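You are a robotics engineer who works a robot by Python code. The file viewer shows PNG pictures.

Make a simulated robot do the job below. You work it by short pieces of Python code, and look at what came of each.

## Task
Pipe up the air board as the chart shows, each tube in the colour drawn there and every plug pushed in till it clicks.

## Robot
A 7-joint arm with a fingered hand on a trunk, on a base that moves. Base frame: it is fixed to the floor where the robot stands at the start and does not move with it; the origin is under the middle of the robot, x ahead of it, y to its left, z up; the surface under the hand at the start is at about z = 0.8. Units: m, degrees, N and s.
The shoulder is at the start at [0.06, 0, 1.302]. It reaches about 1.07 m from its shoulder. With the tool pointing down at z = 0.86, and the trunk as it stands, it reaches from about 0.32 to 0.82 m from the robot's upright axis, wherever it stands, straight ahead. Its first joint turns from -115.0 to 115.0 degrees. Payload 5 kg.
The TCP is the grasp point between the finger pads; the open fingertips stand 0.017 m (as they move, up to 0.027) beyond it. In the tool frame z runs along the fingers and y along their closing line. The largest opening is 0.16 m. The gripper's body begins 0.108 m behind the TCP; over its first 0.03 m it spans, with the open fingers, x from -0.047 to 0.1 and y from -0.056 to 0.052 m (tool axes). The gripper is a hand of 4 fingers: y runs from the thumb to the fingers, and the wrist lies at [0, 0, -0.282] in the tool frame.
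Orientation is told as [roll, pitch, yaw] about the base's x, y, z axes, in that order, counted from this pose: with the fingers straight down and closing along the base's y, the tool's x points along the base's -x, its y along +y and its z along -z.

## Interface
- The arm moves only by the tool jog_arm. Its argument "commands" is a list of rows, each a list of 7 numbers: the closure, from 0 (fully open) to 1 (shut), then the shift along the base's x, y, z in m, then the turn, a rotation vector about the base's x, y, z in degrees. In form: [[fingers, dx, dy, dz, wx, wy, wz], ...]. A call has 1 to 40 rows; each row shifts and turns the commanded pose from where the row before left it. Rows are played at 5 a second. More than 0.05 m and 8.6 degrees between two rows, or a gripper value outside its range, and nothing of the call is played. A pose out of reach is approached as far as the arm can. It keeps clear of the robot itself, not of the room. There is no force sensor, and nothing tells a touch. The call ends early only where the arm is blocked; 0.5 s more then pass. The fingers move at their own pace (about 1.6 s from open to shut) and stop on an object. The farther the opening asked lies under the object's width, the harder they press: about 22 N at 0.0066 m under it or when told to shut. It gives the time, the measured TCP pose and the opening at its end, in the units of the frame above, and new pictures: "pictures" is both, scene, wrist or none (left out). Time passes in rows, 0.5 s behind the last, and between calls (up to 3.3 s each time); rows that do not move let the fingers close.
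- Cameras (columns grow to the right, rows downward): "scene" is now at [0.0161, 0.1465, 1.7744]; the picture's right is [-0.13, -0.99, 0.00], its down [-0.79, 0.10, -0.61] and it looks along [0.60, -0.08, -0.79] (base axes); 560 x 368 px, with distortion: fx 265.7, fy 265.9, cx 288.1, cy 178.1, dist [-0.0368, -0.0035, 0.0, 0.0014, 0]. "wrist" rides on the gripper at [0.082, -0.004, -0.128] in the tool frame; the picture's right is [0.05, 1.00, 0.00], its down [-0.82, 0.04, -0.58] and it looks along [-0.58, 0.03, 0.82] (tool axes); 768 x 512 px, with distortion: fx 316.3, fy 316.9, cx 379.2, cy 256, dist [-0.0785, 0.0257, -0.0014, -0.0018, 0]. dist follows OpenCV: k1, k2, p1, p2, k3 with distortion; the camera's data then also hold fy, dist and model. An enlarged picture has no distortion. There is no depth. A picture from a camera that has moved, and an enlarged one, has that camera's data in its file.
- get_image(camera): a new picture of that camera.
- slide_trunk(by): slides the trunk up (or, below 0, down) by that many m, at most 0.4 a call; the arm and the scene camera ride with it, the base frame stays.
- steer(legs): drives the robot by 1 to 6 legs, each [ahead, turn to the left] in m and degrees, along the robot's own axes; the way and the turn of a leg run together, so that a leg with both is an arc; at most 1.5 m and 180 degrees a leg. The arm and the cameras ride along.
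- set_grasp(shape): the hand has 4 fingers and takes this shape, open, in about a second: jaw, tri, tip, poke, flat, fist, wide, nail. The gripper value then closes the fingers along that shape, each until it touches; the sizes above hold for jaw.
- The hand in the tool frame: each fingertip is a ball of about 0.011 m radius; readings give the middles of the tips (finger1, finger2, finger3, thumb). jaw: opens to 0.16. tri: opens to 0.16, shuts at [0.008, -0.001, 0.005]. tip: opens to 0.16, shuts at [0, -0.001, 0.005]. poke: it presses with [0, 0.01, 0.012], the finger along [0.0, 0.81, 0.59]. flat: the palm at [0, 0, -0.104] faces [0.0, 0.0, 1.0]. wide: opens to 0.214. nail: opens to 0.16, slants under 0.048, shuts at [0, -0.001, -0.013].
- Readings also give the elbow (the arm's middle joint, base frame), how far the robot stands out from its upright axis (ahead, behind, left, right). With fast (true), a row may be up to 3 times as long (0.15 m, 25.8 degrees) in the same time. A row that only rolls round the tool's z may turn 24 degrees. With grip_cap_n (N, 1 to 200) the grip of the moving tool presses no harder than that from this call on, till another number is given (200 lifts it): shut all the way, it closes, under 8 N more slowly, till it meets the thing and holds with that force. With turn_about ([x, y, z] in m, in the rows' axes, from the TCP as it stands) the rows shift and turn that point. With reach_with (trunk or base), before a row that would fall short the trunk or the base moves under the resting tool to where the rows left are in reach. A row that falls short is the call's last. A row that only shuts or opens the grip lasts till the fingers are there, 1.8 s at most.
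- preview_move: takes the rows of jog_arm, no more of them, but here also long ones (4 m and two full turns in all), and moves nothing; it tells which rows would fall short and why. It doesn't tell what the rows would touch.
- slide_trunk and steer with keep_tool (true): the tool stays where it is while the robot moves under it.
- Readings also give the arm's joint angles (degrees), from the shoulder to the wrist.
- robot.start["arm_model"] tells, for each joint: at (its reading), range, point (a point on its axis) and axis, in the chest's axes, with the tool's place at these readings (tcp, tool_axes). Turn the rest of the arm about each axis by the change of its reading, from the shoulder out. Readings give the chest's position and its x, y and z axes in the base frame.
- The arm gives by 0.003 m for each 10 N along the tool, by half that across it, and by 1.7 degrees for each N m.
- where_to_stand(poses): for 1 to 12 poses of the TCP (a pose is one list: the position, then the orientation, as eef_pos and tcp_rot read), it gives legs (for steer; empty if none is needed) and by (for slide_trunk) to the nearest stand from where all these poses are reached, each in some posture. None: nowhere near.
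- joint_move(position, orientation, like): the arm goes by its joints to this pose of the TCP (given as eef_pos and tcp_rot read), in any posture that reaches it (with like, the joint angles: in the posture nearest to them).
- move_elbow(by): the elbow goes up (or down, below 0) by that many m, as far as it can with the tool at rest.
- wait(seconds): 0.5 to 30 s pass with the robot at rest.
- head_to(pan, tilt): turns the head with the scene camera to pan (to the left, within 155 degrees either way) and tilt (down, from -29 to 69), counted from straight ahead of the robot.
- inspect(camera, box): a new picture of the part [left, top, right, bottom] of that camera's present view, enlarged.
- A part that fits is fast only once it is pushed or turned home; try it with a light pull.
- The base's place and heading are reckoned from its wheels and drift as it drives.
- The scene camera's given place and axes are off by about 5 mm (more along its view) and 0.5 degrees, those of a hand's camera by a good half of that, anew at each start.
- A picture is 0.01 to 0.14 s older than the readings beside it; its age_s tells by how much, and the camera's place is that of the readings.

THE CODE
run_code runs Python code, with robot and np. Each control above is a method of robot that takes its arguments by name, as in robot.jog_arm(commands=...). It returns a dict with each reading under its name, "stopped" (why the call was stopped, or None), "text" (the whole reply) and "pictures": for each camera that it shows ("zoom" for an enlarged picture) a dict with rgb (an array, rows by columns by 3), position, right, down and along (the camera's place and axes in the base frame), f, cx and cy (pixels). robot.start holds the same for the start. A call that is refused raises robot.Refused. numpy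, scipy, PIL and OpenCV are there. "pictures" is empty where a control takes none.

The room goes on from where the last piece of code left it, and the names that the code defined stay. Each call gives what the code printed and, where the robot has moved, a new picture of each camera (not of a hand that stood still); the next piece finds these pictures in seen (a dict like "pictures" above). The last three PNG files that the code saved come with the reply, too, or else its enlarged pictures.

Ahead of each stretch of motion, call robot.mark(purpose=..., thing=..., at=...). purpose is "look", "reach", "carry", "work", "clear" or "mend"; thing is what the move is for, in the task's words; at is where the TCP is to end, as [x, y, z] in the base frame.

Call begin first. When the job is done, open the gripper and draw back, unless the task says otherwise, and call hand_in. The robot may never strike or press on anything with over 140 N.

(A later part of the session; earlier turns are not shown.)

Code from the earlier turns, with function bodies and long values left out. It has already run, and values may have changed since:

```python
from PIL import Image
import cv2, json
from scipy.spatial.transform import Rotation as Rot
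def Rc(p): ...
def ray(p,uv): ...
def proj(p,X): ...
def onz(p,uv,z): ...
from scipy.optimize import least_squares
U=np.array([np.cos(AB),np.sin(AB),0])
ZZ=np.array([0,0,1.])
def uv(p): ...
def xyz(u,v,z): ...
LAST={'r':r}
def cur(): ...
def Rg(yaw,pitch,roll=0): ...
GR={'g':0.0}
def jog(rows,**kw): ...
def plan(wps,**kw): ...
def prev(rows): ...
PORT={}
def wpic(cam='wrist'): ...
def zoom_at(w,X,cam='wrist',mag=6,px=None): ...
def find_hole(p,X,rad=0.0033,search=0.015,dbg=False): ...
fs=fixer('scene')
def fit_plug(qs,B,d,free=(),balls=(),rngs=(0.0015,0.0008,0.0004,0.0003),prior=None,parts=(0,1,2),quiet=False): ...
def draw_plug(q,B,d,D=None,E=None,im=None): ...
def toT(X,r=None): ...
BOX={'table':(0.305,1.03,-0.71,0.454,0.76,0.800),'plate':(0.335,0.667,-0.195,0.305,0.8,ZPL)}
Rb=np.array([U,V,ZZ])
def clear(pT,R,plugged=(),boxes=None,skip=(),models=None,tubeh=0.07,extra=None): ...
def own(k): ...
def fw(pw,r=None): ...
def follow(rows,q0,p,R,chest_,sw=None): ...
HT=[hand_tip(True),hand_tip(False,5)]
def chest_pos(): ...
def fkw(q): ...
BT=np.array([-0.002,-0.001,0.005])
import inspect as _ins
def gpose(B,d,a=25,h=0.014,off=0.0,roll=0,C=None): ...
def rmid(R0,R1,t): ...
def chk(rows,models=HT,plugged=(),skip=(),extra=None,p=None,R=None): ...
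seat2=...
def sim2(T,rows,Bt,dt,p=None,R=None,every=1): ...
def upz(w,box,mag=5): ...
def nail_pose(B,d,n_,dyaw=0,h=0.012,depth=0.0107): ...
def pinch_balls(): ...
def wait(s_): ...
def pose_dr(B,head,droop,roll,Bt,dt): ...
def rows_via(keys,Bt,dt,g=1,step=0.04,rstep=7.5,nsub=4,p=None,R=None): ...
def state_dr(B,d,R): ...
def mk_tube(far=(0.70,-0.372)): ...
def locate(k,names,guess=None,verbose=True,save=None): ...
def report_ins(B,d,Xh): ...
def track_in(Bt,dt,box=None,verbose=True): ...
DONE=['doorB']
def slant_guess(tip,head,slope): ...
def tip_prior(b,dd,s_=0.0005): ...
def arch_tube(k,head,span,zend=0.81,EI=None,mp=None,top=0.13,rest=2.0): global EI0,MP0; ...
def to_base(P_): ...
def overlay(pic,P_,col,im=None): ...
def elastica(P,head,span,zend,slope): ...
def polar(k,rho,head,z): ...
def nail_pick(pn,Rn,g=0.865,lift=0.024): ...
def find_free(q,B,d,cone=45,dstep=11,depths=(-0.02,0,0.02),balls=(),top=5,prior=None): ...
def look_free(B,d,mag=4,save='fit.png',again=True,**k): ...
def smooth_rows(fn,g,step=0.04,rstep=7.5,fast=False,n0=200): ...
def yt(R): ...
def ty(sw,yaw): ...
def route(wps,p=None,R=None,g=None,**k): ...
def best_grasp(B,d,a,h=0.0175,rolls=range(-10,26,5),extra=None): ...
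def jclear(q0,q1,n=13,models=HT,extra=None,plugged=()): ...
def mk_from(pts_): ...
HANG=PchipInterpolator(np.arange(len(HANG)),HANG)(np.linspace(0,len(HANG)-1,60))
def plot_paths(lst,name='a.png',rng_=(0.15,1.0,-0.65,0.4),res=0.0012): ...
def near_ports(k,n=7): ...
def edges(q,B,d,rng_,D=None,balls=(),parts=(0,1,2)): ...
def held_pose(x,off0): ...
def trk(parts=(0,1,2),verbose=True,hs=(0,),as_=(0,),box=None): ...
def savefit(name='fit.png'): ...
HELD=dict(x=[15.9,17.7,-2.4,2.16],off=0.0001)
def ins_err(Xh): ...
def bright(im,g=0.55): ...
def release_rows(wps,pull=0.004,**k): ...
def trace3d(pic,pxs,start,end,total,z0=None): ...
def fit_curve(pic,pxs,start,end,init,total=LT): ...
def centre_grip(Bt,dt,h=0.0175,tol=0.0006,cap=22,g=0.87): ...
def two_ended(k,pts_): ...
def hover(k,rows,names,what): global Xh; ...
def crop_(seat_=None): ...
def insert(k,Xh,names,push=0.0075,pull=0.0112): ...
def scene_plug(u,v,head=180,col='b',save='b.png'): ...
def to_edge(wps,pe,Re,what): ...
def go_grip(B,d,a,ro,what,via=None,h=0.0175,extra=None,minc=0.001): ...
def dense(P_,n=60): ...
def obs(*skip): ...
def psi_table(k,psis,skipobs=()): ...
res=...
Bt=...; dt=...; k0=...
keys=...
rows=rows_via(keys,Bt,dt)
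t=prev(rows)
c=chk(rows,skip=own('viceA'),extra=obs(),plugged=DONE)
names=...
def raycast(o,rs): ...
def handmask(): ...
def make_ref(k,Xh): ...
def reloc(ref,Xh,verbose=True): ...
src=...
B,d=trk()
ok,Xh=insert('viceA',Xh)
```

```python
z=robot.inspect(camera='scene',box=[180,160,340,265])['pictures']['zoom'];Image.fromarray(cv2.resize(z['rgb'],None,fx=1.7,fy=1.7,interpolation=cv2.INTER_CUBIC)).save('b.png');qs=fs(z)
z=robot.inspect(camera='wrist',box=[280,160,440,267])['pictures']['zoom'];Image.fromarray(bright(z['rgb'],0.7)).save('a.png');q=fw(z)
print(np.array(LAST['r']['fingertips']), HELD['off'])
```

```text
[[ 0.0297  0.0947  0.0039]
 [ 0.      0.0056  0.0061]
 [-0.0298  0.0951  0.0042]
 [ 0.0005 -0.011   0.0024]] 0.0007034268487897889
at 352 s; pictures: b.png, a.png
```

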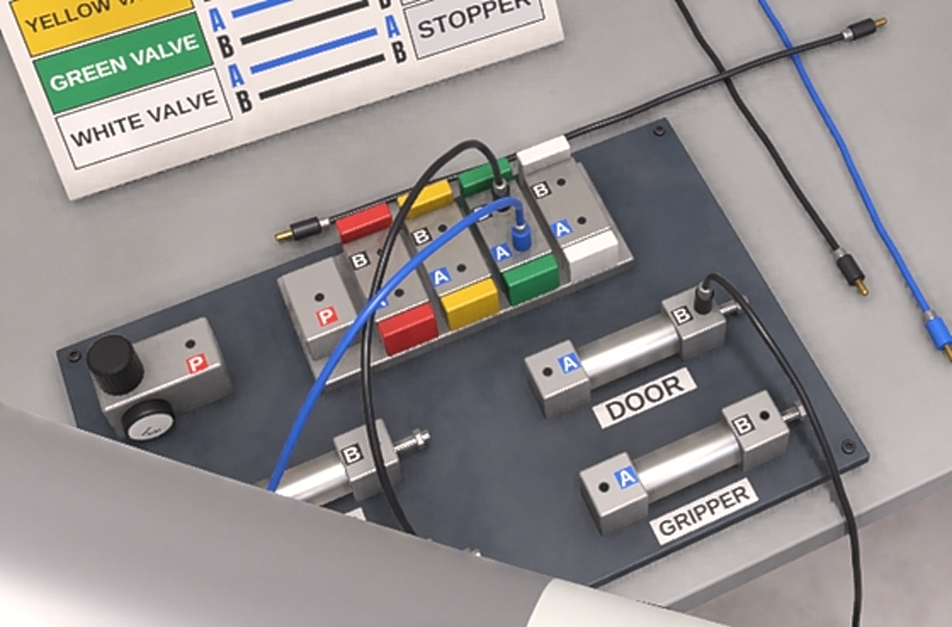

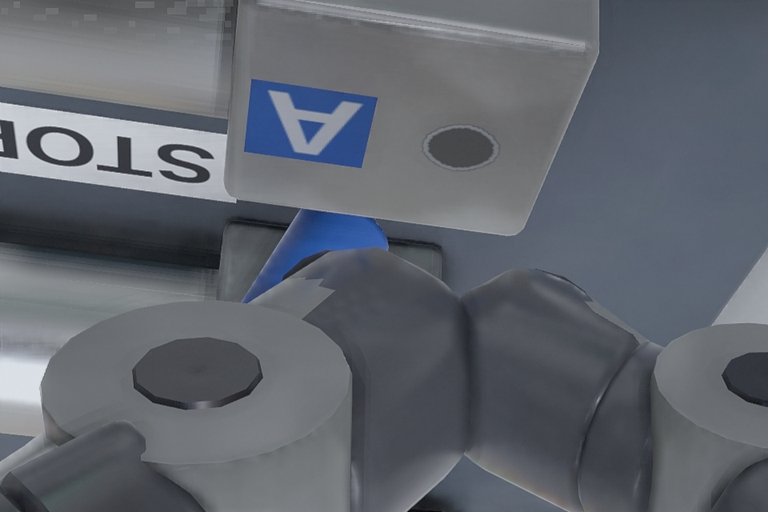

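```python
p,R=cur();pv=xyz(0.385,0.245,0.915)
robot.mark(purpose='mend',thing='blue plug that slipped behind the vice cylinder',at=list(map(float,xyz(0.41,0.23,0.86))))
rows=route([(p+[0,0,0.015]-0.006*U,rmid(R,Rg(0,-10),0.3),0.8),(pv,Rg(0,-10),0.55)],step=0.02,rstep=6);t=prev(rows)
if 'every row' in t:
    r=jog(rows,grip_cap_n=22)
    w=fw(wpic());q=fw(zoom_at(w,xyz(0.41,0.23,0.85),mag=4));Image.fromarray(bright(q['rgb'],0.7)).save('a.png')
```

```text
7 rows: every row is in reach
fingertips at the last pose, as now bent (base frame): [[0.261, 0.446, 0.907], [0.291, 0.357, 0.91], [0.32, 0.446, 0.917], [0.29, 0.34, 0.913]]
t 353.7 stop None uvz [0.3837 0.2461 0.9175] rot [0.3, -9.9, 0.0] open 0.0687 q [-65.7, 52.2, -13.0, 118.9, 23.3, 5.2, -57.5] chest [-0.0757, 0.0015, 1.362]
at 354 s; pictures: scene, wrist, a.png
```

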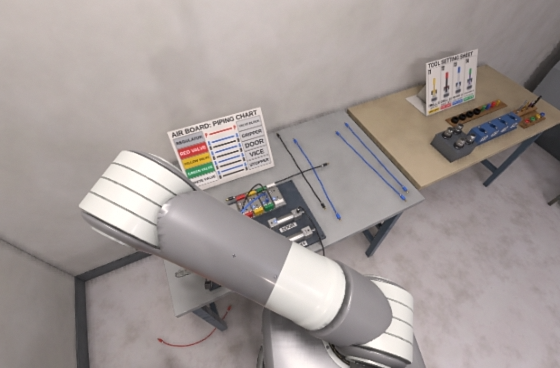

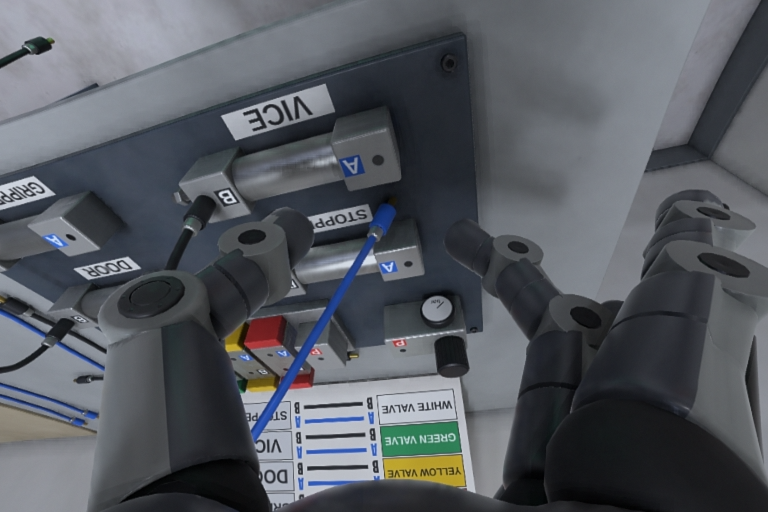

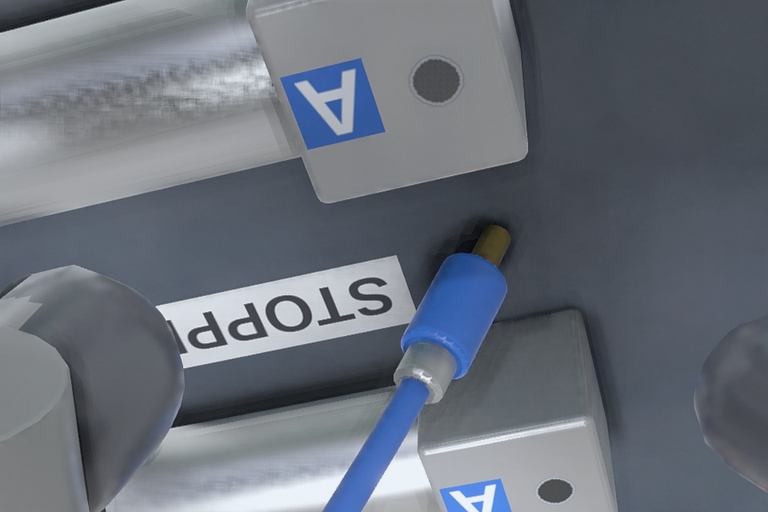

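```python
dd=xyz(-0.25,0.35,-0.9);dd/=np.linalg.norm(dd)
B,d,q,s=look_free(xyz(0.435,0.235,0.824),dd,mag=6,cone=33,depths=(-0.012,0,0.012));print(uv(d),uv(B+0.0129*d))
def grasp_scan(B,d,as_,rolls,h=0.018,top=12,soft=None):
    o=[]
    for a in as_:
        for ro in rolls:
            pg,Rgp=gpose(B,d,a,h=h,roll=ro);c=clear(uv(pg),Rgp,DONE,models=HT);sw,yw=yt(Rgp)
            o.append((round(c[0]*1e3,1),a,ro,c[1],c[2],'psi %.0f'%(yw-18),'tilt %.0f'%np.degrees(np.linalg.norm(sw))))
    for x in sorted(o,reverse=True)[:top]: print(x)
grasp_scan(B,d,(20,26,32),range(-180,180,10))
```

```text
score 105 B [0.4331 0.2406 0.8287] yaw -63.0 droop 65.6
[-0.0648  0.4074 -0.911 ] [0.4323 0.2459 0.8169]
(np.float64(12.6), 20, 80, 'f2', 'stopA', 'psi -5', 'tilt 28')
(np.float64(9.8), 26, 80, 'thumb', 'viceB', 'psi -7', 'tilt 32')
(np.float64(9.0), 20, 70, 'f2', 'stopA', 'psi -15', 'tilt 25')
(np.float64(8.8), 26, 70, 'f2', 'stopA', 'psi -16', 'tilt 28')
(np.float64(8.0), 32, 70, 'thumb', 'vicebar', 'psi -17', 'tilt 32')
(np.float64(6.3), 32, 80, 'thumb', 'vicebar', 'psi -8', 'tilt 36')
(np.float64(6.2), 32, 90, 'thumb', 'viceB', 'psi 2', 'tilt 39')
(np.float64(5.4), 20, 60, 'f2', 'stopA', 'psi -25', 'tilt 22')
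(np.float64(5.0), 26, 60, 'thumb', 'vicebar', 'psi -26', 'tilt 25')
(np.float64(4.3), 20, 90, 'palm', 'plug viceB', 'psi 5', 'tilt 31')
(np.float64(2.8), 26, 90, 'palm', 'plug viceB', 'psi 3', 'tilt 35')
(np.float64(2.6), 32, 60, 'thumb', 'vicebar', 'psi -27', 'tilt 28')
at 354 s; pictures: fit.png
```

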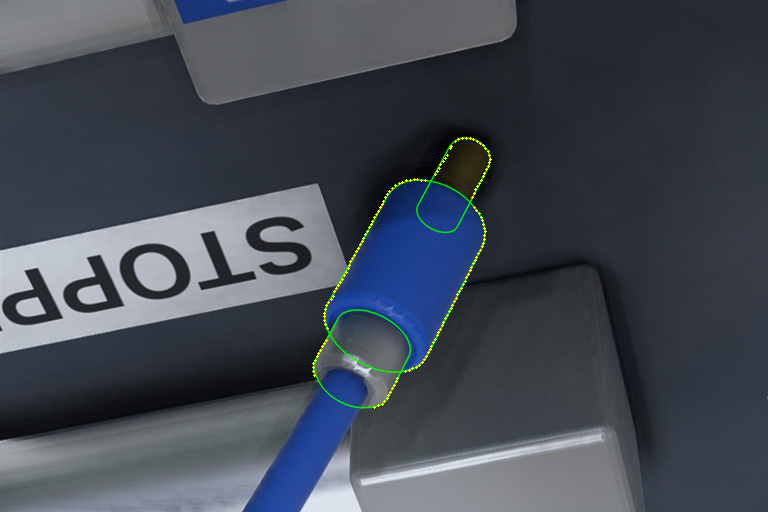

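```python
def hole_lo(w,X):
    c=proj(w,X);w2=dict(w,dist=None);c2=proj(w2,X);l,t_=int(c2[0])-32,int(c2[1])-32
    pz=upz(w,(l,t_,l+64,t_+64),mag=5);h=find_hole(pz,X,search=0.005)
    if h is None or h['rms']>0.0002 or h['n']<35 or abs(h['rad']-0.0035)>0.0005: return None
    return np.array([(h['px'][0]-pz['cx'])/pz['f'],(h['px'][1]-pz['cy'])/pz['f']]),h['rad']
def locate2(k,w,q,Xh,names=None):
    sh=Xh-PORT[k];obs=[];h=find_hole(q,Xh,search=0.006) if q is not None and 30<proj(q,Xh)[1]<480 else None
    if h is not None and h['rms']<0.00015 and h['n']>=34 and abs(h['rad']-0.0035)<0.0003:
        obs.append((k,np.array([(h['px'][0]-q['cx'])/q['f'],(h['px'][1]-q['cy'])/q['f']]),0.00004));sh=onz(q,h['px'],Xh[2])-PORT[k]
    m=handmask()
    for j in names or PORT:
        if j in DONE or (obs and j==k): continue
        X=PORT[j]+sh;cc=(X-w['position'])@Rc(w)
        if not(0.04<cc[2]<0.3) or abs(cc[0]/cc[2])>1.2 or abs(cc[1]/cc[2])>0.8: continue
        c=proj(w,X)
        if not(14<c[0]<754 and 14<c[1]<498): continue
        los=X-w['position']
        if -los[2]/np.linalg.norm(los)<0.28: continue
        o_=hole_lo(w,X)
        if o_: obs.append((j,o_[0],0.00012 if j==k else 0.00028))
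    if not any(j==k for j,_,_ in obs) and len(obs)<3: print('port not found',[j for j,_,_ in obs]);return None
    o=w['position'];RC=Rc(w);C=PORT[k];s0=Xh-PORT[k]
    def f(x):
        Rr=Rot.from_rotvec(x[3:]*0.01).as_matrix();out=[(x[:3]*1e-3-s0)/[0.003,0.003,0.0012],x[3:]*0.01/np.radians(0.25)]
        for j,m_,sg in obs:
            cc=(C+x[:3]*1e-3+Rr@(PORT[j]-C)-o)@RC;out.append((cc[:2]/cc[2]-m_)*cc[2]/sg)
        return np.concatenate(out)
    s=least_squares(f,np.r_[sh*1e3,0,0,0],loss='soft_l1',f_scale=1.5);cov=np.linalg.inv(s.jac.T@s.jac)
    print('seen',[j for j,_,_ in obs],'shift',s.x[:3].round(2),'sd',np.sqrt(np.diag(cov))[:3].round(2),'chi %.1f'%(2*s.cost));return C+s.x[:3]*1e-3
def make_ref(k,Xh,w):
    g=cv2.cvtColor(bright(w['rgb'],0.7),cv2.COLOR_RGB2GRAY);pts=cv2.goodFeaturesToTrack(g,300,0.008,7,mask=handmask(),blockSize=5).reshape(-1,2)
    o=w['position'];rs=np.array([ray(w,c)[1] for c in pts]);sh=Xh-PORT[k];t_,ok=raycast(Rb@(o-sh),rs@Rb.T)
    X=o+rs*np.where(ok,t_,0)[:,None];ok&=np.linalg.norm(X-Xh,axis=1)<0.2
    return dict(g=g,pts=pts[ok].astype(np.float32),X=X[ok]-Xh,Xh=Xh)
exec(_ins.getsource(reloc).replace("def reloc(ref,Xh,verbose=True):","def reloc(ref,Xh,w,verbose=True):").replace("w=fw(wpic());",""))
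BOXP=[300,156,460,263]
def place(k,rows,what,push=0.0075,pull=0.0112,Xh=None):
    """carry to the hover pose, measure, enter, press home, try with a light pull"""
    Xh=PORT[k]+LAST.get('sh',0) if Xh is None else Xh;ims=[];p,R=cur()
    def done(ok,why=''):
        print(why);LAST['Xh']=Xh
        if ims: Image.fromarray(np.hstack(ims)).save('fit.png')
        return ok
    if rows:
        robot.mark(purpose='carry',thing=what,at=list(map(float,p+np.array(rows)[:,1:4].sum(0))));r=jog(rows,grip_cap_n=22)
        if r['stopped'] or r['opening']<0.004: return done(False,'stopped or lost on the way')
    x0=HELD['x'].copy();trk(as_=(0,-4,4,9));ims.append(crop_());w=fw(wpic())
    if HELD['s']<25 or abs(HELD['x'][1]-x0[1])>12: return done(False,'poor fit or much slip')
    X2=locate2(k,w,HELD['q'],Xh)
    if X2 is None: return done(False,'no port')
    Xh=X2;report_ins(HELD['B'],HELD['d'],Xh);ref=make_ref(k,Xh,w)
    robot.mark(purpose='work',thing='push the plug into its port till it clicks, and try it: '+what,at=list(map(float,Xh-cur()[1]@HELD['Bt'])))
    def step(rows,parts,seat=False,**kw):
        nonlocal Xh
        r=robot.jog_arm(commands=rows,grip_cap_n=22,pictures='wrist');LAST['r']=r;GR['g']=1
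        trk(parts=parts,**kw);X2=reloc(ref,Xh,fw(r['pictures']['wrist']),verbose=False)
        if X2 is None: print('  (no tracking)')
        else: Xh=X2
        report_ins(HELD['B'],HELD['d'],Xh);ims.append(crop_(Xh if seat else None));return HELD['s']>14 and r['opening']>0.004 and not r['stopped']
    for i in range(3):
        e=ins_err(Xh)
        if np.hypot(*e[:2])<0.0013 and e[2]<0.0045: break
        p,R=cur();d=HELD['d'];Rn=R
        if d[2]>-np.cos(np.radians(4)): Rn=Rot.from_rotvec(np.cross(d,-ZZ)*0.7).as_matrix()@R
        tipT=HELD['Bt']+0.0129*HELD['dt'];tgt=Xh+[0,0,0.002 if Rn is R else 0.003]-Rn@tipT
        if not step(plan([(tgt,Rn,1)],step=0.006,rstep=4),(0,1,2),as_=(0,3)): return done(False,'lost sight of the plug')
    e=ins_err(Xh)
    if np.hypot(*e[:2])>0.0015: return done(False,'not aligned')
    a0=HELD['x'][1];dz=-0.005-e[2]
    if not step([[1,-0.7*e[0],-0.7*e[1],dz*0.25,0,0,0],[1,0,0,dz*0.375,0,0,0],[1,0,0,dz*0.375,0,0,0]],(1,2)): return done(False,'lost sight of the plug')
    if ins_err(Xh)[2]>-0.0025 or abs(HELD['x'][1]-a0)>5.5: return done(False,'did not enter')
    dz=-push-(HELD['B']-Xh)[2]
    step([[1,0,0,dz/4,0,0,0]]*4,(1,2),True,hs=(0,-1));g1=(HELD['B']-Xh)[2];z1=cur()[0][2]-Xh[2]
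    if g1>0.0013: return done(False,'not home')
    step([[1,0,0,pull/3,0,0,0]]*3,(1,2),True,hs=(0,1));g2=(HELD['B']-Xh)[2];z2=cur()[0][2]-Xh[2]
    ok=g2-g1<0.0009 and z2-z1<0.003
    if ok and k not in DONE: DONE.append(k)
    return done(ok,'pull: plug moved %.2f mm, hand rose %.2f mm; t %.1f'%((g2-g1)*1e3,(z2-z1)*1e3,LAST['r']['clock']))
w=fw(wpic());X_=locate2('viceA',w,None,PORT['viceA']);X_=locate('viceA',['stopA','reg','P','gripA'],PORT['viceA']);Image.fromarray(w['rgb'][:8,:8]).save('fit.png')
```

```text
port not found ['stopA', 'gripA']
seen [('viceA', np.float64(3.56)), ('stopA', np.float64(3.51)), ('reg', np.float64(3.43)), ('P', np.float64(3.42)), ('gripA', np.float64(3.45))] shift [-0.84  1.52  1.14] rot [0.04 0.2  0.08] sd [0.24 0.03 0.43] chi 12.1
at 354 s; pictures: fit.png
```

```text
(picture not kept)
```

```python
def hole_lo(w,X,dbg=None):
    """centre of a port's disc in the plain picture, by fitting a blurred template"""
    c2=proj(dict(w,dist=None),X);l,t_=int(c2[0])-24,int(c2[1])-24;pz=upz(w,(l,t_,l+48,t_+48),mag=4)
    g=cv2.cvtColor(pz['rgb'],cv2.COLOR_RGB2GRAY).astype(np.float32);c=proj(pz,X);th=np.linspace(0,2*np.pi,48,endpoint=False);ring=lambda r_:proj(pz,X+r_*np.c_[np.cos(th),np.sin(th),0*th])-c
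    k=int(np.abs(ring(0.0058)).max())+3
    if 2*k+9>g.shape[0]: k=(g.shape[0]-9)//2
    def disc(r_):
        m=np.zeros((2*k+1,2*k+1),np.uint8);cv2.fillPoly(m,[np.round((ring(r_)+k)*16).astype(np.int32)],255,cv2.LINE_AA,4);return m.astype(np.float32)/255
    tp=cv2.GaussianBlur(-disc(0.0034),(0,0),2.5);mk=(disc(0.0058)>0.5).astype(np.float32)
    S=np.nan_to_num(cv2.matchTemplate(g,tp,cv2.TM_CCOEFF_NORMED,mask=mk),nan=-1,posinf=-1,neginf=-1);S[S>1.001]=-1
    yy,xx=np.mgrid[:S.shape[0],:S.shape[1]];sc=pz['f']/((X-pz['position'])@pz['along']);S2=np.where(np.hypot(xx+k-c[0],yy+k-c[1])<0.0035*sc,S,-1)
    y,x=np.unravel_index(S2.argmax(),S.shape)
    if not(0<y<S.shape[0]-1 and 0<x<S.shape[1]-1): return None
    px=np.array([x+k+0.5*(S[y,x-1]-S[y,x+1])/(S[y,x-1]-2*S[y,x]+S[y,x+1]),y+k+0.5*(S[y-1,x]-S[y+1,x])/(S[y-1,x]-2*S[y,x]+S[y+1,x])])
    if dbg is not None: dbg.append(pz['rgb']);print('  ncc %.2f'%S[y,x],((onz(pz,px,X[2])-X)*1e3).round(2))
    if S[y,x]<0.85 or S[y,x]<S[y-1:y+2,x-1:x+2].max(): return None
    return np.array([(px[0]-pz['cx'])/pz['f'],(px[1]-pz['cy'])/pz['f']]),0.0035
tl=[]
for j in ('viceA','stopA','reg','P','gripA'):
    X=PORT[j]+(X_-PORT['viceA']);print(j);hole_lo(w,X,tl)
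    pz=fw(zoom_at(w,X));h=find_hole(pz,X,search=0.005);print('  zoom',((onz(pz,h['px'],X[2])-X)*1e3).round(2))
Image.fromarray(np.hstack(tl)).save('a.png')
locate2('viceA',w,None,PORT['viceA'])
```

```text
viceA
  ncc 0.99 [-0.24 -0.24  0.  ]
  zoom [ 0. -0.  0.]
stopA
  ncc 0.99 [-0.68 -0.17  0.  ]
  zoom [-0.2   0.11  0.  ]
reg
  ncc 0.99 [-2.12 -0.3   0.  ]
  zoom [-1.22  0.15  0.  ]
P
  ncc 0.97 [-2.63  0.26  0.  ]
  zoom [-1.67  0.6   0.  ]
gripA
  ncc 0.98 [-0.3   0.64  0.  ]
  zoom [-0.03  0.58  0.  ]
port not found ['stopA', 'gripA']
at 354 s; pictures: a.png
```

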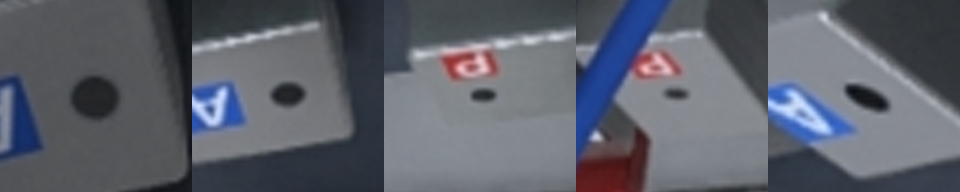

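```python
_hl=hole_lo
def hole_lo(w,X,dbg=None,_f=_hl): return _f(dict(w,cx=w['cx']-0.417,cy=w['cy']-0.417),X,dbg)
exec(_ins.getsource(locate2).replace("    m=handmask()\n","    own_=bool(obs)\n").replace("(obs and j==k)","(own_ and j==k)").replace("0.04<cc[2]<0.3","0.04<cc[2]<0.33"))
X2=locate2('viceA',w,None,PORT['viceA']);print((X2-X_)*1e3,DONE)
res=go_grip(B,d,20,79,'blue plug standing behind the vice cylinder',via=lambda pg,Rgp:[(pg-0.035*Rgp[:,2]+0.004*Rgp[:,0],Rgp,0.8)],h=0.018)
if res:
    B,d=res;Bt,dt=HELD['Bt'],HELD['dt'];print(HELD['off']);psi_table('viceA',(10,20,30,40))
    p,R=cur();k0=state_dr(B,d,R);print(k0[1:]);Xh=PORT['viceA'].copy()
```

```text
seen ['stopA', 'viceA', 'gripA'] shift [-0.57  1.56  0.67] sd [0.35 0.12 0.6 ] chi 1.0
[ 0.2731  0.0428 -0.4716] ['doorB', 'grnB', 'viceB', 'grnA']
7 rows: every row is in reach
fingertips at the last pose, as now bent (base frame): [[0.278, 0.452, 0.904], [0.329, 0.395, 0.861], [0.336, 0.46, 0.918], [0.35, 0.313, 0.825]]
50 46 41 33 22 17 12 ('f2', 'stopA')
[-16.  68.  19. 118.  -2. -27. -65.   1.]
t 355.6 stop None uvz [0.4317 0.229  0.8485] rot [24.5, -13.9, 8.5] open 0.0296 q [-20.6, 66.4, 14.6, 118.2, -8.7, -28.3, -54.5] chest [-0.0771, 0.0014, 1.3615]
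t 355.6 sc 115 a 18.5 skew 0.5 h 18.30 off 2.90 y 0.52 open 0.0296
t 356.4 stop None uvz [0.4289 0.2284 0.848 ] rot [24.6, -14.0, 8.6] open 0.02 q [-20.1, 66.4, 15.1, 118.8, -7.2, -28.9, -56.1] chest [-0.0768, 0.0011, 1.3611]
t 356.4 sc 68 a 17.2 skew 1.2 h 19.30 off -0.46 y 0.15 open 0.0200
t 357.2 stop None uvz [0.4294 0.2296 0.846 ] rot [24.6, -13.9, 8.6] open 0.0203 q [-20.2, 66.7, 15.1, 118.5, -7.2, -28.9, -56.0] chest [-0.077, 0.0014, 1.3611]
t 357.2 sc 108 a 18.2 skew 0.8 h 16.22 off 0.18 y -0.00 open 0.0203
t 357.8 stop None uvz [0.4292 0.2292 0.8477] rot [24.6, -14.0, 8.6] open 0.0203 q [-19.9, 66.5, 15.2, 118.8, -7.3, -29.0, -56.0] chest [-0.0769, 0.0013, 1.3611]
t 357.8 sc 114 a 18.6 skew 1.9 h 17.59 off -0.36 y 0.01 open 0.0203
t 359.1 stop None uvz [0.4292 0.2293 0.8476] rot [24.6, -14.0, 8.6] open 0.0094 q [-20.0, 66.5, 15.2, 118.8, -7.3, -29.0, -56.0] chest [-0.077, 0.0014, 1.3611]
t 359.1 sc 53 n [32, 39, 10] h 16.80 a 19.3 skew -2.8 y 2.14
-6.323438477765268e-05
10 rigid 41.3 thumb plug viceB | soft 43.2 thumb tube
20 rigid 35.7 thumb plug viceB | soft 37.2 thumb tube
30 rigid 36.6 thumb plug viceB | soft 37.6 thumb tube
40 rigid 43.0 thumb plate | soft 44.2 thumb tube
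(np.float64(-82.07940746395772), np.float64(68.66101689422395), np.float64(79.93477774378668))
at 359 s; pictures: scene, wrist, fit.png
```

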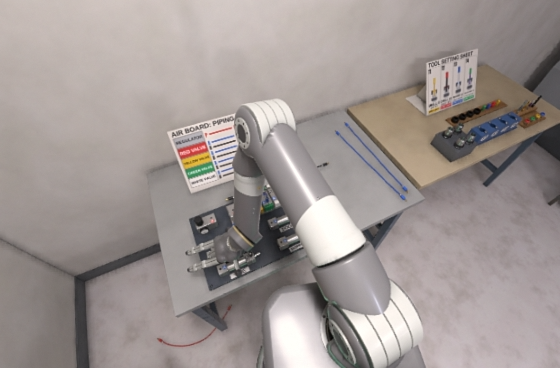

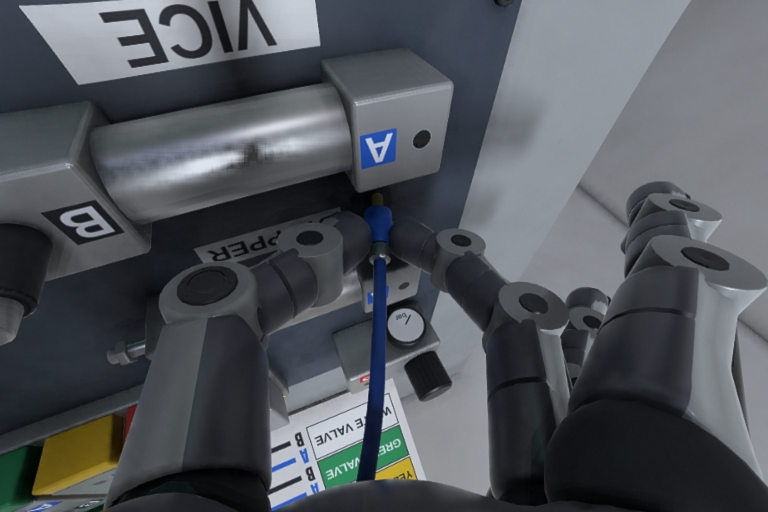

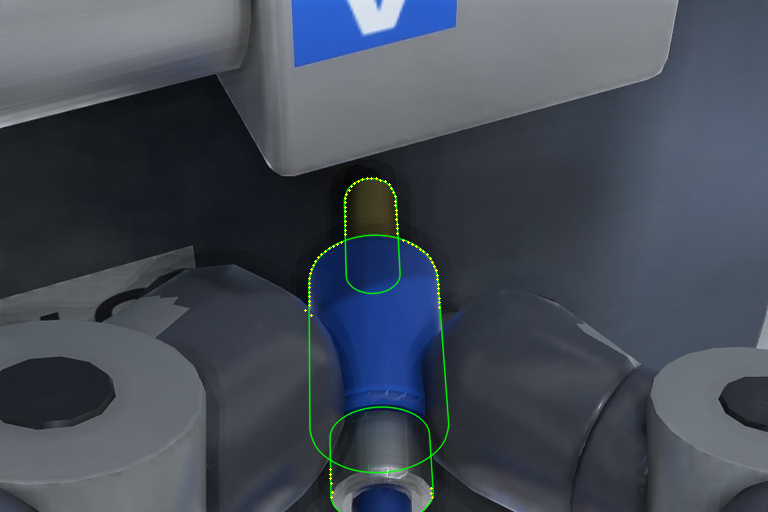

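```python
keys=[k0,(B+[0,0,0.04]-0.004*U,-78,76,88),(xyz(0.40,0.245,0.888),-68,86,90),(Xh+[0,0,0.022],-63,90,87)]
rows=rows_via(keys,Bt,dt,step=0.025,rstep=6);t=prev(rows);c=chk(rows,skip=own('viceA'),plugged=DONE)
if 'every row' in t and c>0.004: ok=place('viceA',rows,'free blue plug to VICE port A');print(ok)
```

```text
8 rows: every row is in reach
fingertips at the last pose, as now bent (base frame): [[0.183, 0.412, 0.894], [0.273, 0.36, 0.889], [0.228, 0.448, 0.913], [0.293, 0.337, 0.89]]
14 17 25 35 38 43 42 38 ('thumb', 'stopA')
t 361.4 stop None uvz [0.3752 0.2453 0.8934] rot [2.9, -19.2, 41.0] open 0.0093 q [-51.9, 54.6, -2.5, 127.4, 1.3, -24.8, -69.4] chest [-0.0772, 0.0016, 1.3611]
t 361.4 sc 45 n [32, 38, 11] h 16.41 a 20.1 skew -2.3 y 2.00
seen ['viceA', 'P', 'redA', 'redB', 'stopB'] shift [-1.23 -0.67  0.05] sd [0.3  0.3  0.48] chi 1.0
tip-hole fwd 1.21 left 1.63 up 9.14 | tilt pin fwd -0.8 left 0.5 | gap 22.04
t 362.7 sc 42 n [33, 37, 9] h 16.01 a 20.8 skew -2.6 y 1.97
tip-hole fwd -1.65 left 0.09 up 3.33 | tilt pin fwd -1.5 left 0.3 | gap 16.23
t 363.5 sc 36 n [33, 35, 9] h 15.76 a 20.8 skew -2.6 y 1.86
tip-hole fwd 0.36 left -0.77 up 1.16 | tilt pin fwd -1.5 left 0.3 | gap 14.05
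t 364.7 sc 33 n [30, 4] h 15.07 a 18.5 skew -3.6 y 2.02
tip-hole fwd 1.45 left -1.05 up 0.86 | tilt pin fwd 0.9 left -0.9 | gap 13.76
did not enter
False
at 365 s; pictures: scene, wrist, fit.png
```

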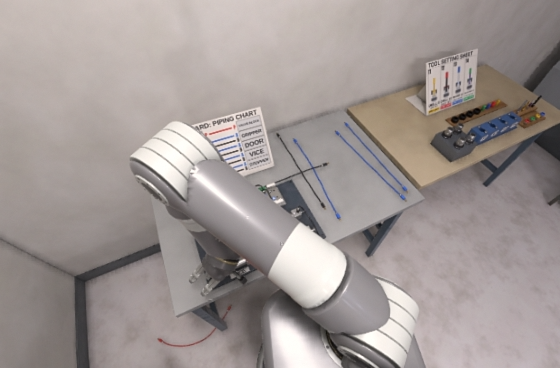

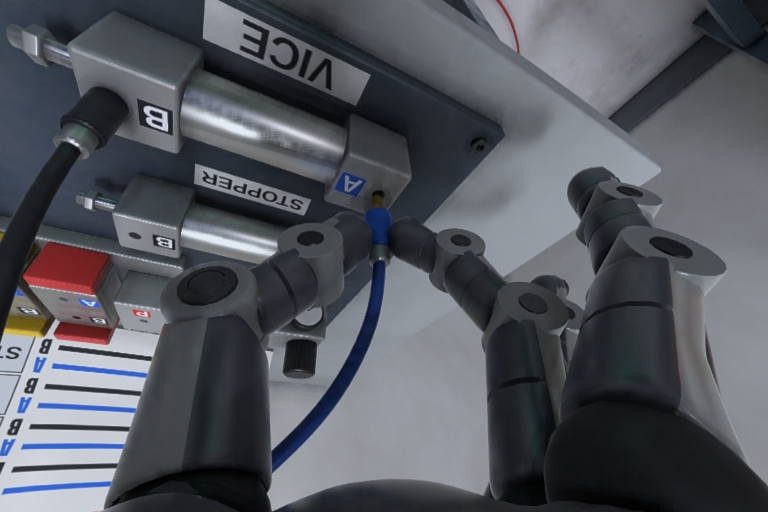

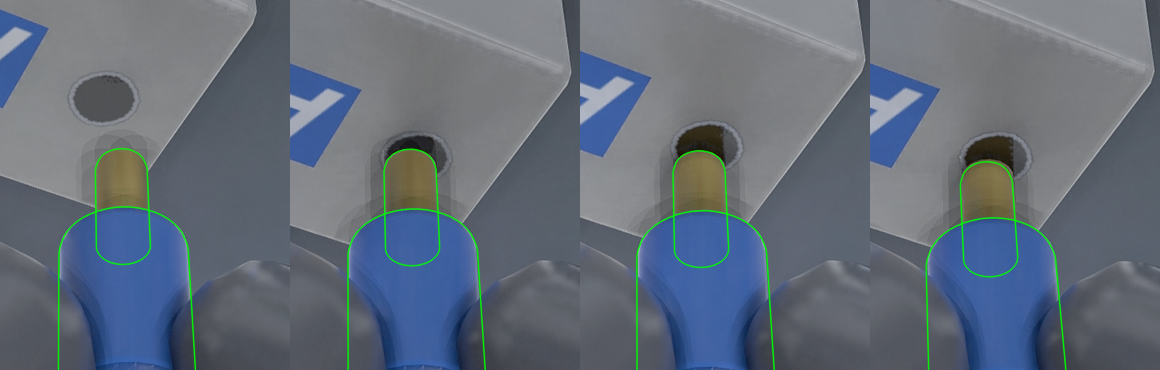

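```python
Xh=LAST['Xh'];e=ins_err(Xh);q=HELD['q'];tip=HELD['B']+0.0129*HELD['d'];los=tip-q['position'];los/=np.linalg.norm(los)
dl=los*(e[2]+0.0001)/-los[2];R=cur()[1];dt=HELD['dt'];n=np.cross([0,1,0],dt);dT=R.T@dl
HELD['off']+=dT@n;HELD['x'][0]+=dT@dt*1e3;print('off',HELD['off'],HELD['x'])
trk();report_ins(HELD['B'],HELD['d'],Xh);e=ins_err(Xh)
fwd=R[:,2]*[1,1,0];fwd/=np.linalg.norm(fwd);sh=-e*[1,1,0]*0.75+0.0005*fwd
robot.mark(purpose='mend',thing='blue plug that landed on the rim of VICE port A',at=list(map(float,cur()[0]+sh)))
r=jog([[1,0,0,0.0045,0,0,0],[1,sh[0],sh[1],0.004,0,0,0]],grip_cap_n=22)
HELD['x'][1]+=2
ok=place('viceA',None,'free blue plug to VICE port A',Xh=Xh);print(ok)
```

```text
off -0.0010004593251974807 [16.0537 18.4851 -3.5725  2.0184]
t 364.7 sc 41 n [33, 30, 9] h 15.72 a 20.1 skew -3.2 y 2.00
tip-hole fwd 1.61 left -0.91 up 0.20 | tilt pin fwd -0.6 left -0.3 | gap 13.10
t 365.3 stop None uvz [0.3751 0.2439 0.8877] rot [3.0, -19.3, 41.1] open 0.0097 q [-51.9, 55.5, -2.7, 127.2, 1.4, -25.7, -69.1] chest [-0.0772, 0.0012, 1.361]
t 365.3 sc 39 n [33, 32, 8] h 16.13 a 21.1 skew -2.9 y 1.92
seen ['P', 'redA', 'redB', 'stopB', 'viceA'] shift [-0.95  0.29  0.63] sd [0.34 0.32 0.47] chi 0.9
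tip-hole fwd 0.03 left -0.27 up 3.12 | tilt pin fwd -1.7 left 0.2 | gap 16.01
t 366.8 sc 34 n [39, 15] h 16.70 a 21.1 skew -0.2 y 1.29
tip-hole fwd 0.27 left -0.15 up -3.43 | tilt pin fwd -1.4 left 2.8 | gap 9.45
t 367.9 sc 24 n [27, 2] h 14.08 a 21.5 skew -3.1 y 2.01
tip-hole fwd -1.34 left 0.02 up -10.20 | tilt pin fwd -2.0 left -0.1 | gap 2.69
not home
False
at 368 s; pictures: scene, wrist, fit.png
```

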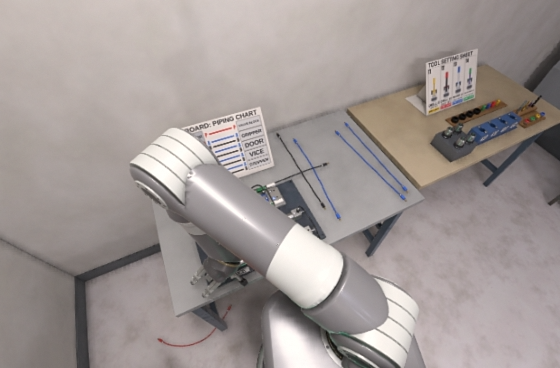

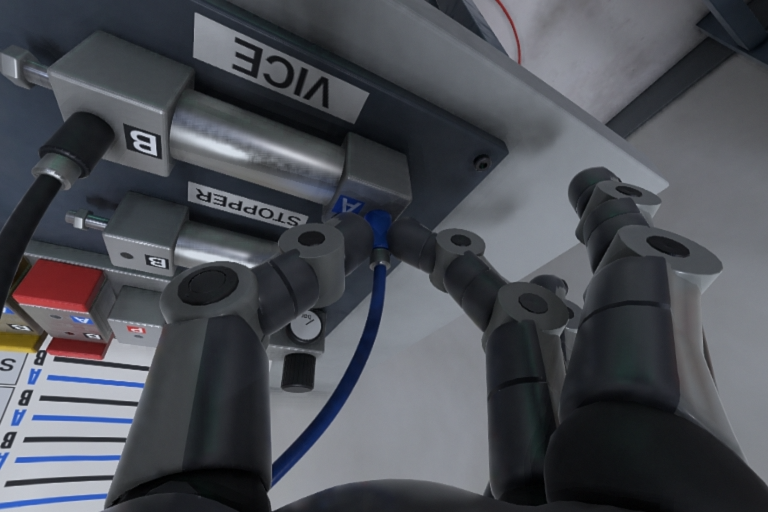

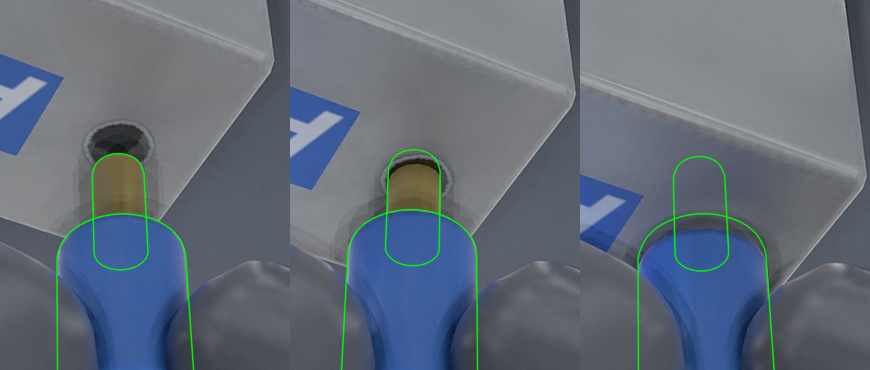

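```python
Xh=LAST['Xh'];q=fw(robot.inspect(camera='wrist',box=[315,188,443,273])['pictures']['zoom'])
im=bright(q['rgb']);im2=draw_plug(q,Xh,-ZZ,im=im.copy())
Image.fromarray(np.hstack([im[:,130:640],im2[:,130:640]])).save('a.png');print(np.array(LAST['r']['fingertips']),(toT(Xh)*1e3).round(1),((toT(Xh)-BT)@(cur()[1].T@-ZZ)))
```

```text
[[ 0.0306  0.095   0.005 ]
 [ 0.0001  0.0139  0.0053]
 [-0.0305  0.0952  0.0052]
 [-0.0004 -0.0146  0.0029]] [ 2.3  0.2 21.3] 0.016702915463966718
at 368 s; pictures: a.png
```

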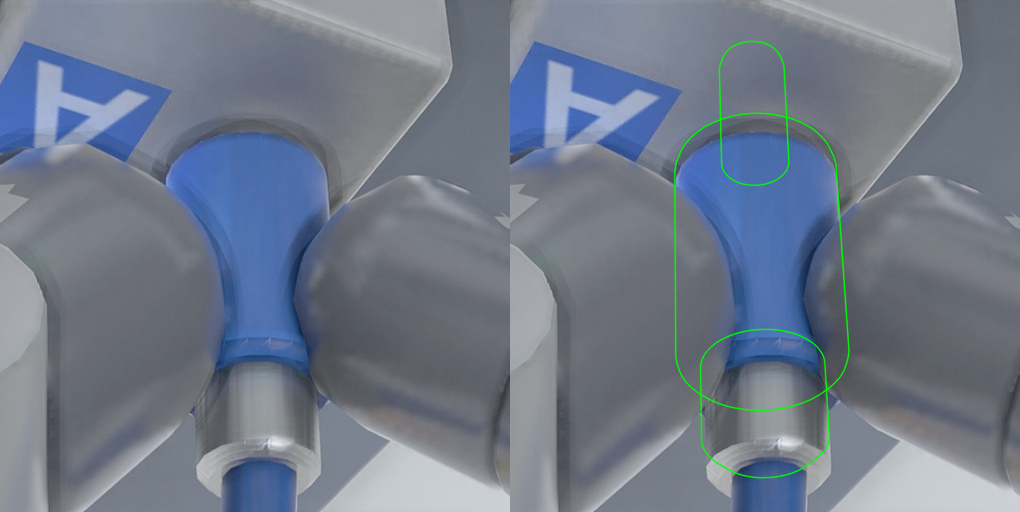

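```python
r=jog([[1,0,0,0.004,0,0,0],[1,0,0,0.0035,0,0,0],[0.84,0,0,0,0,0,0],[0.84,0,0,0.003,0,0,0]],grip_cap_n=22)
Xh=locate('viceA',['stopB','P','redA','redB','reg','gripA'],Xh)
q=fw(robot.inspect(camera='wrist',box=[315,180,443,265])['pictures']['zoom'])
b_,d_,D_,E_=fit_plug([q],Xh+[0,0,0.001],-ZZ,balls=pinch_balls(),parts=(1,2),prior=lambda b,d:np.r_[(b-Xh)[:2]/0.0001,d[:2]/0.005]);print((b_-Xh)*1e3,d_)
im=bright(q['rgb']);im2=draw_plug(q,Xh,-ZZ,im=im.copy())
Image.fromarray(np.hstack([im[:,130:640],im2[:,130:640]])).save('a.png');seat2(toT(Xh),cur()[1].T@-ZZ)
```

```text
t 370.1 stop None uvz [0.3741 0.2435 0.8746] rot [2.9, -19.2, 41.1] open 0.0262 q [-52.0, 57.7, -2.8, 126.0, 1.7, -26.8, -68.7] chest [-0.0758, 0.0008, 1.361]
seen [('stopB', np.float64(3.63)), ('redA', np.float64(3.53)), ('redB', np.float64(3.34))] shift [ 3.24 -0.93 -2.21] rot [-0.12 -0.28 -0.07] sd [1.37 0.39 1.08] chi 48.1
plug fit n [[12, 3]] med res 0.41 inl 0.75
[-0.0169 -0.0007 -1.5854] [ 0.0012 -0.0039 -1.    ]
a 19.2 skew -2.7 h 21.8 offset [-3.3 -1.6  1.1]
at 370 s; pictures: scene, wrist, a.png
```

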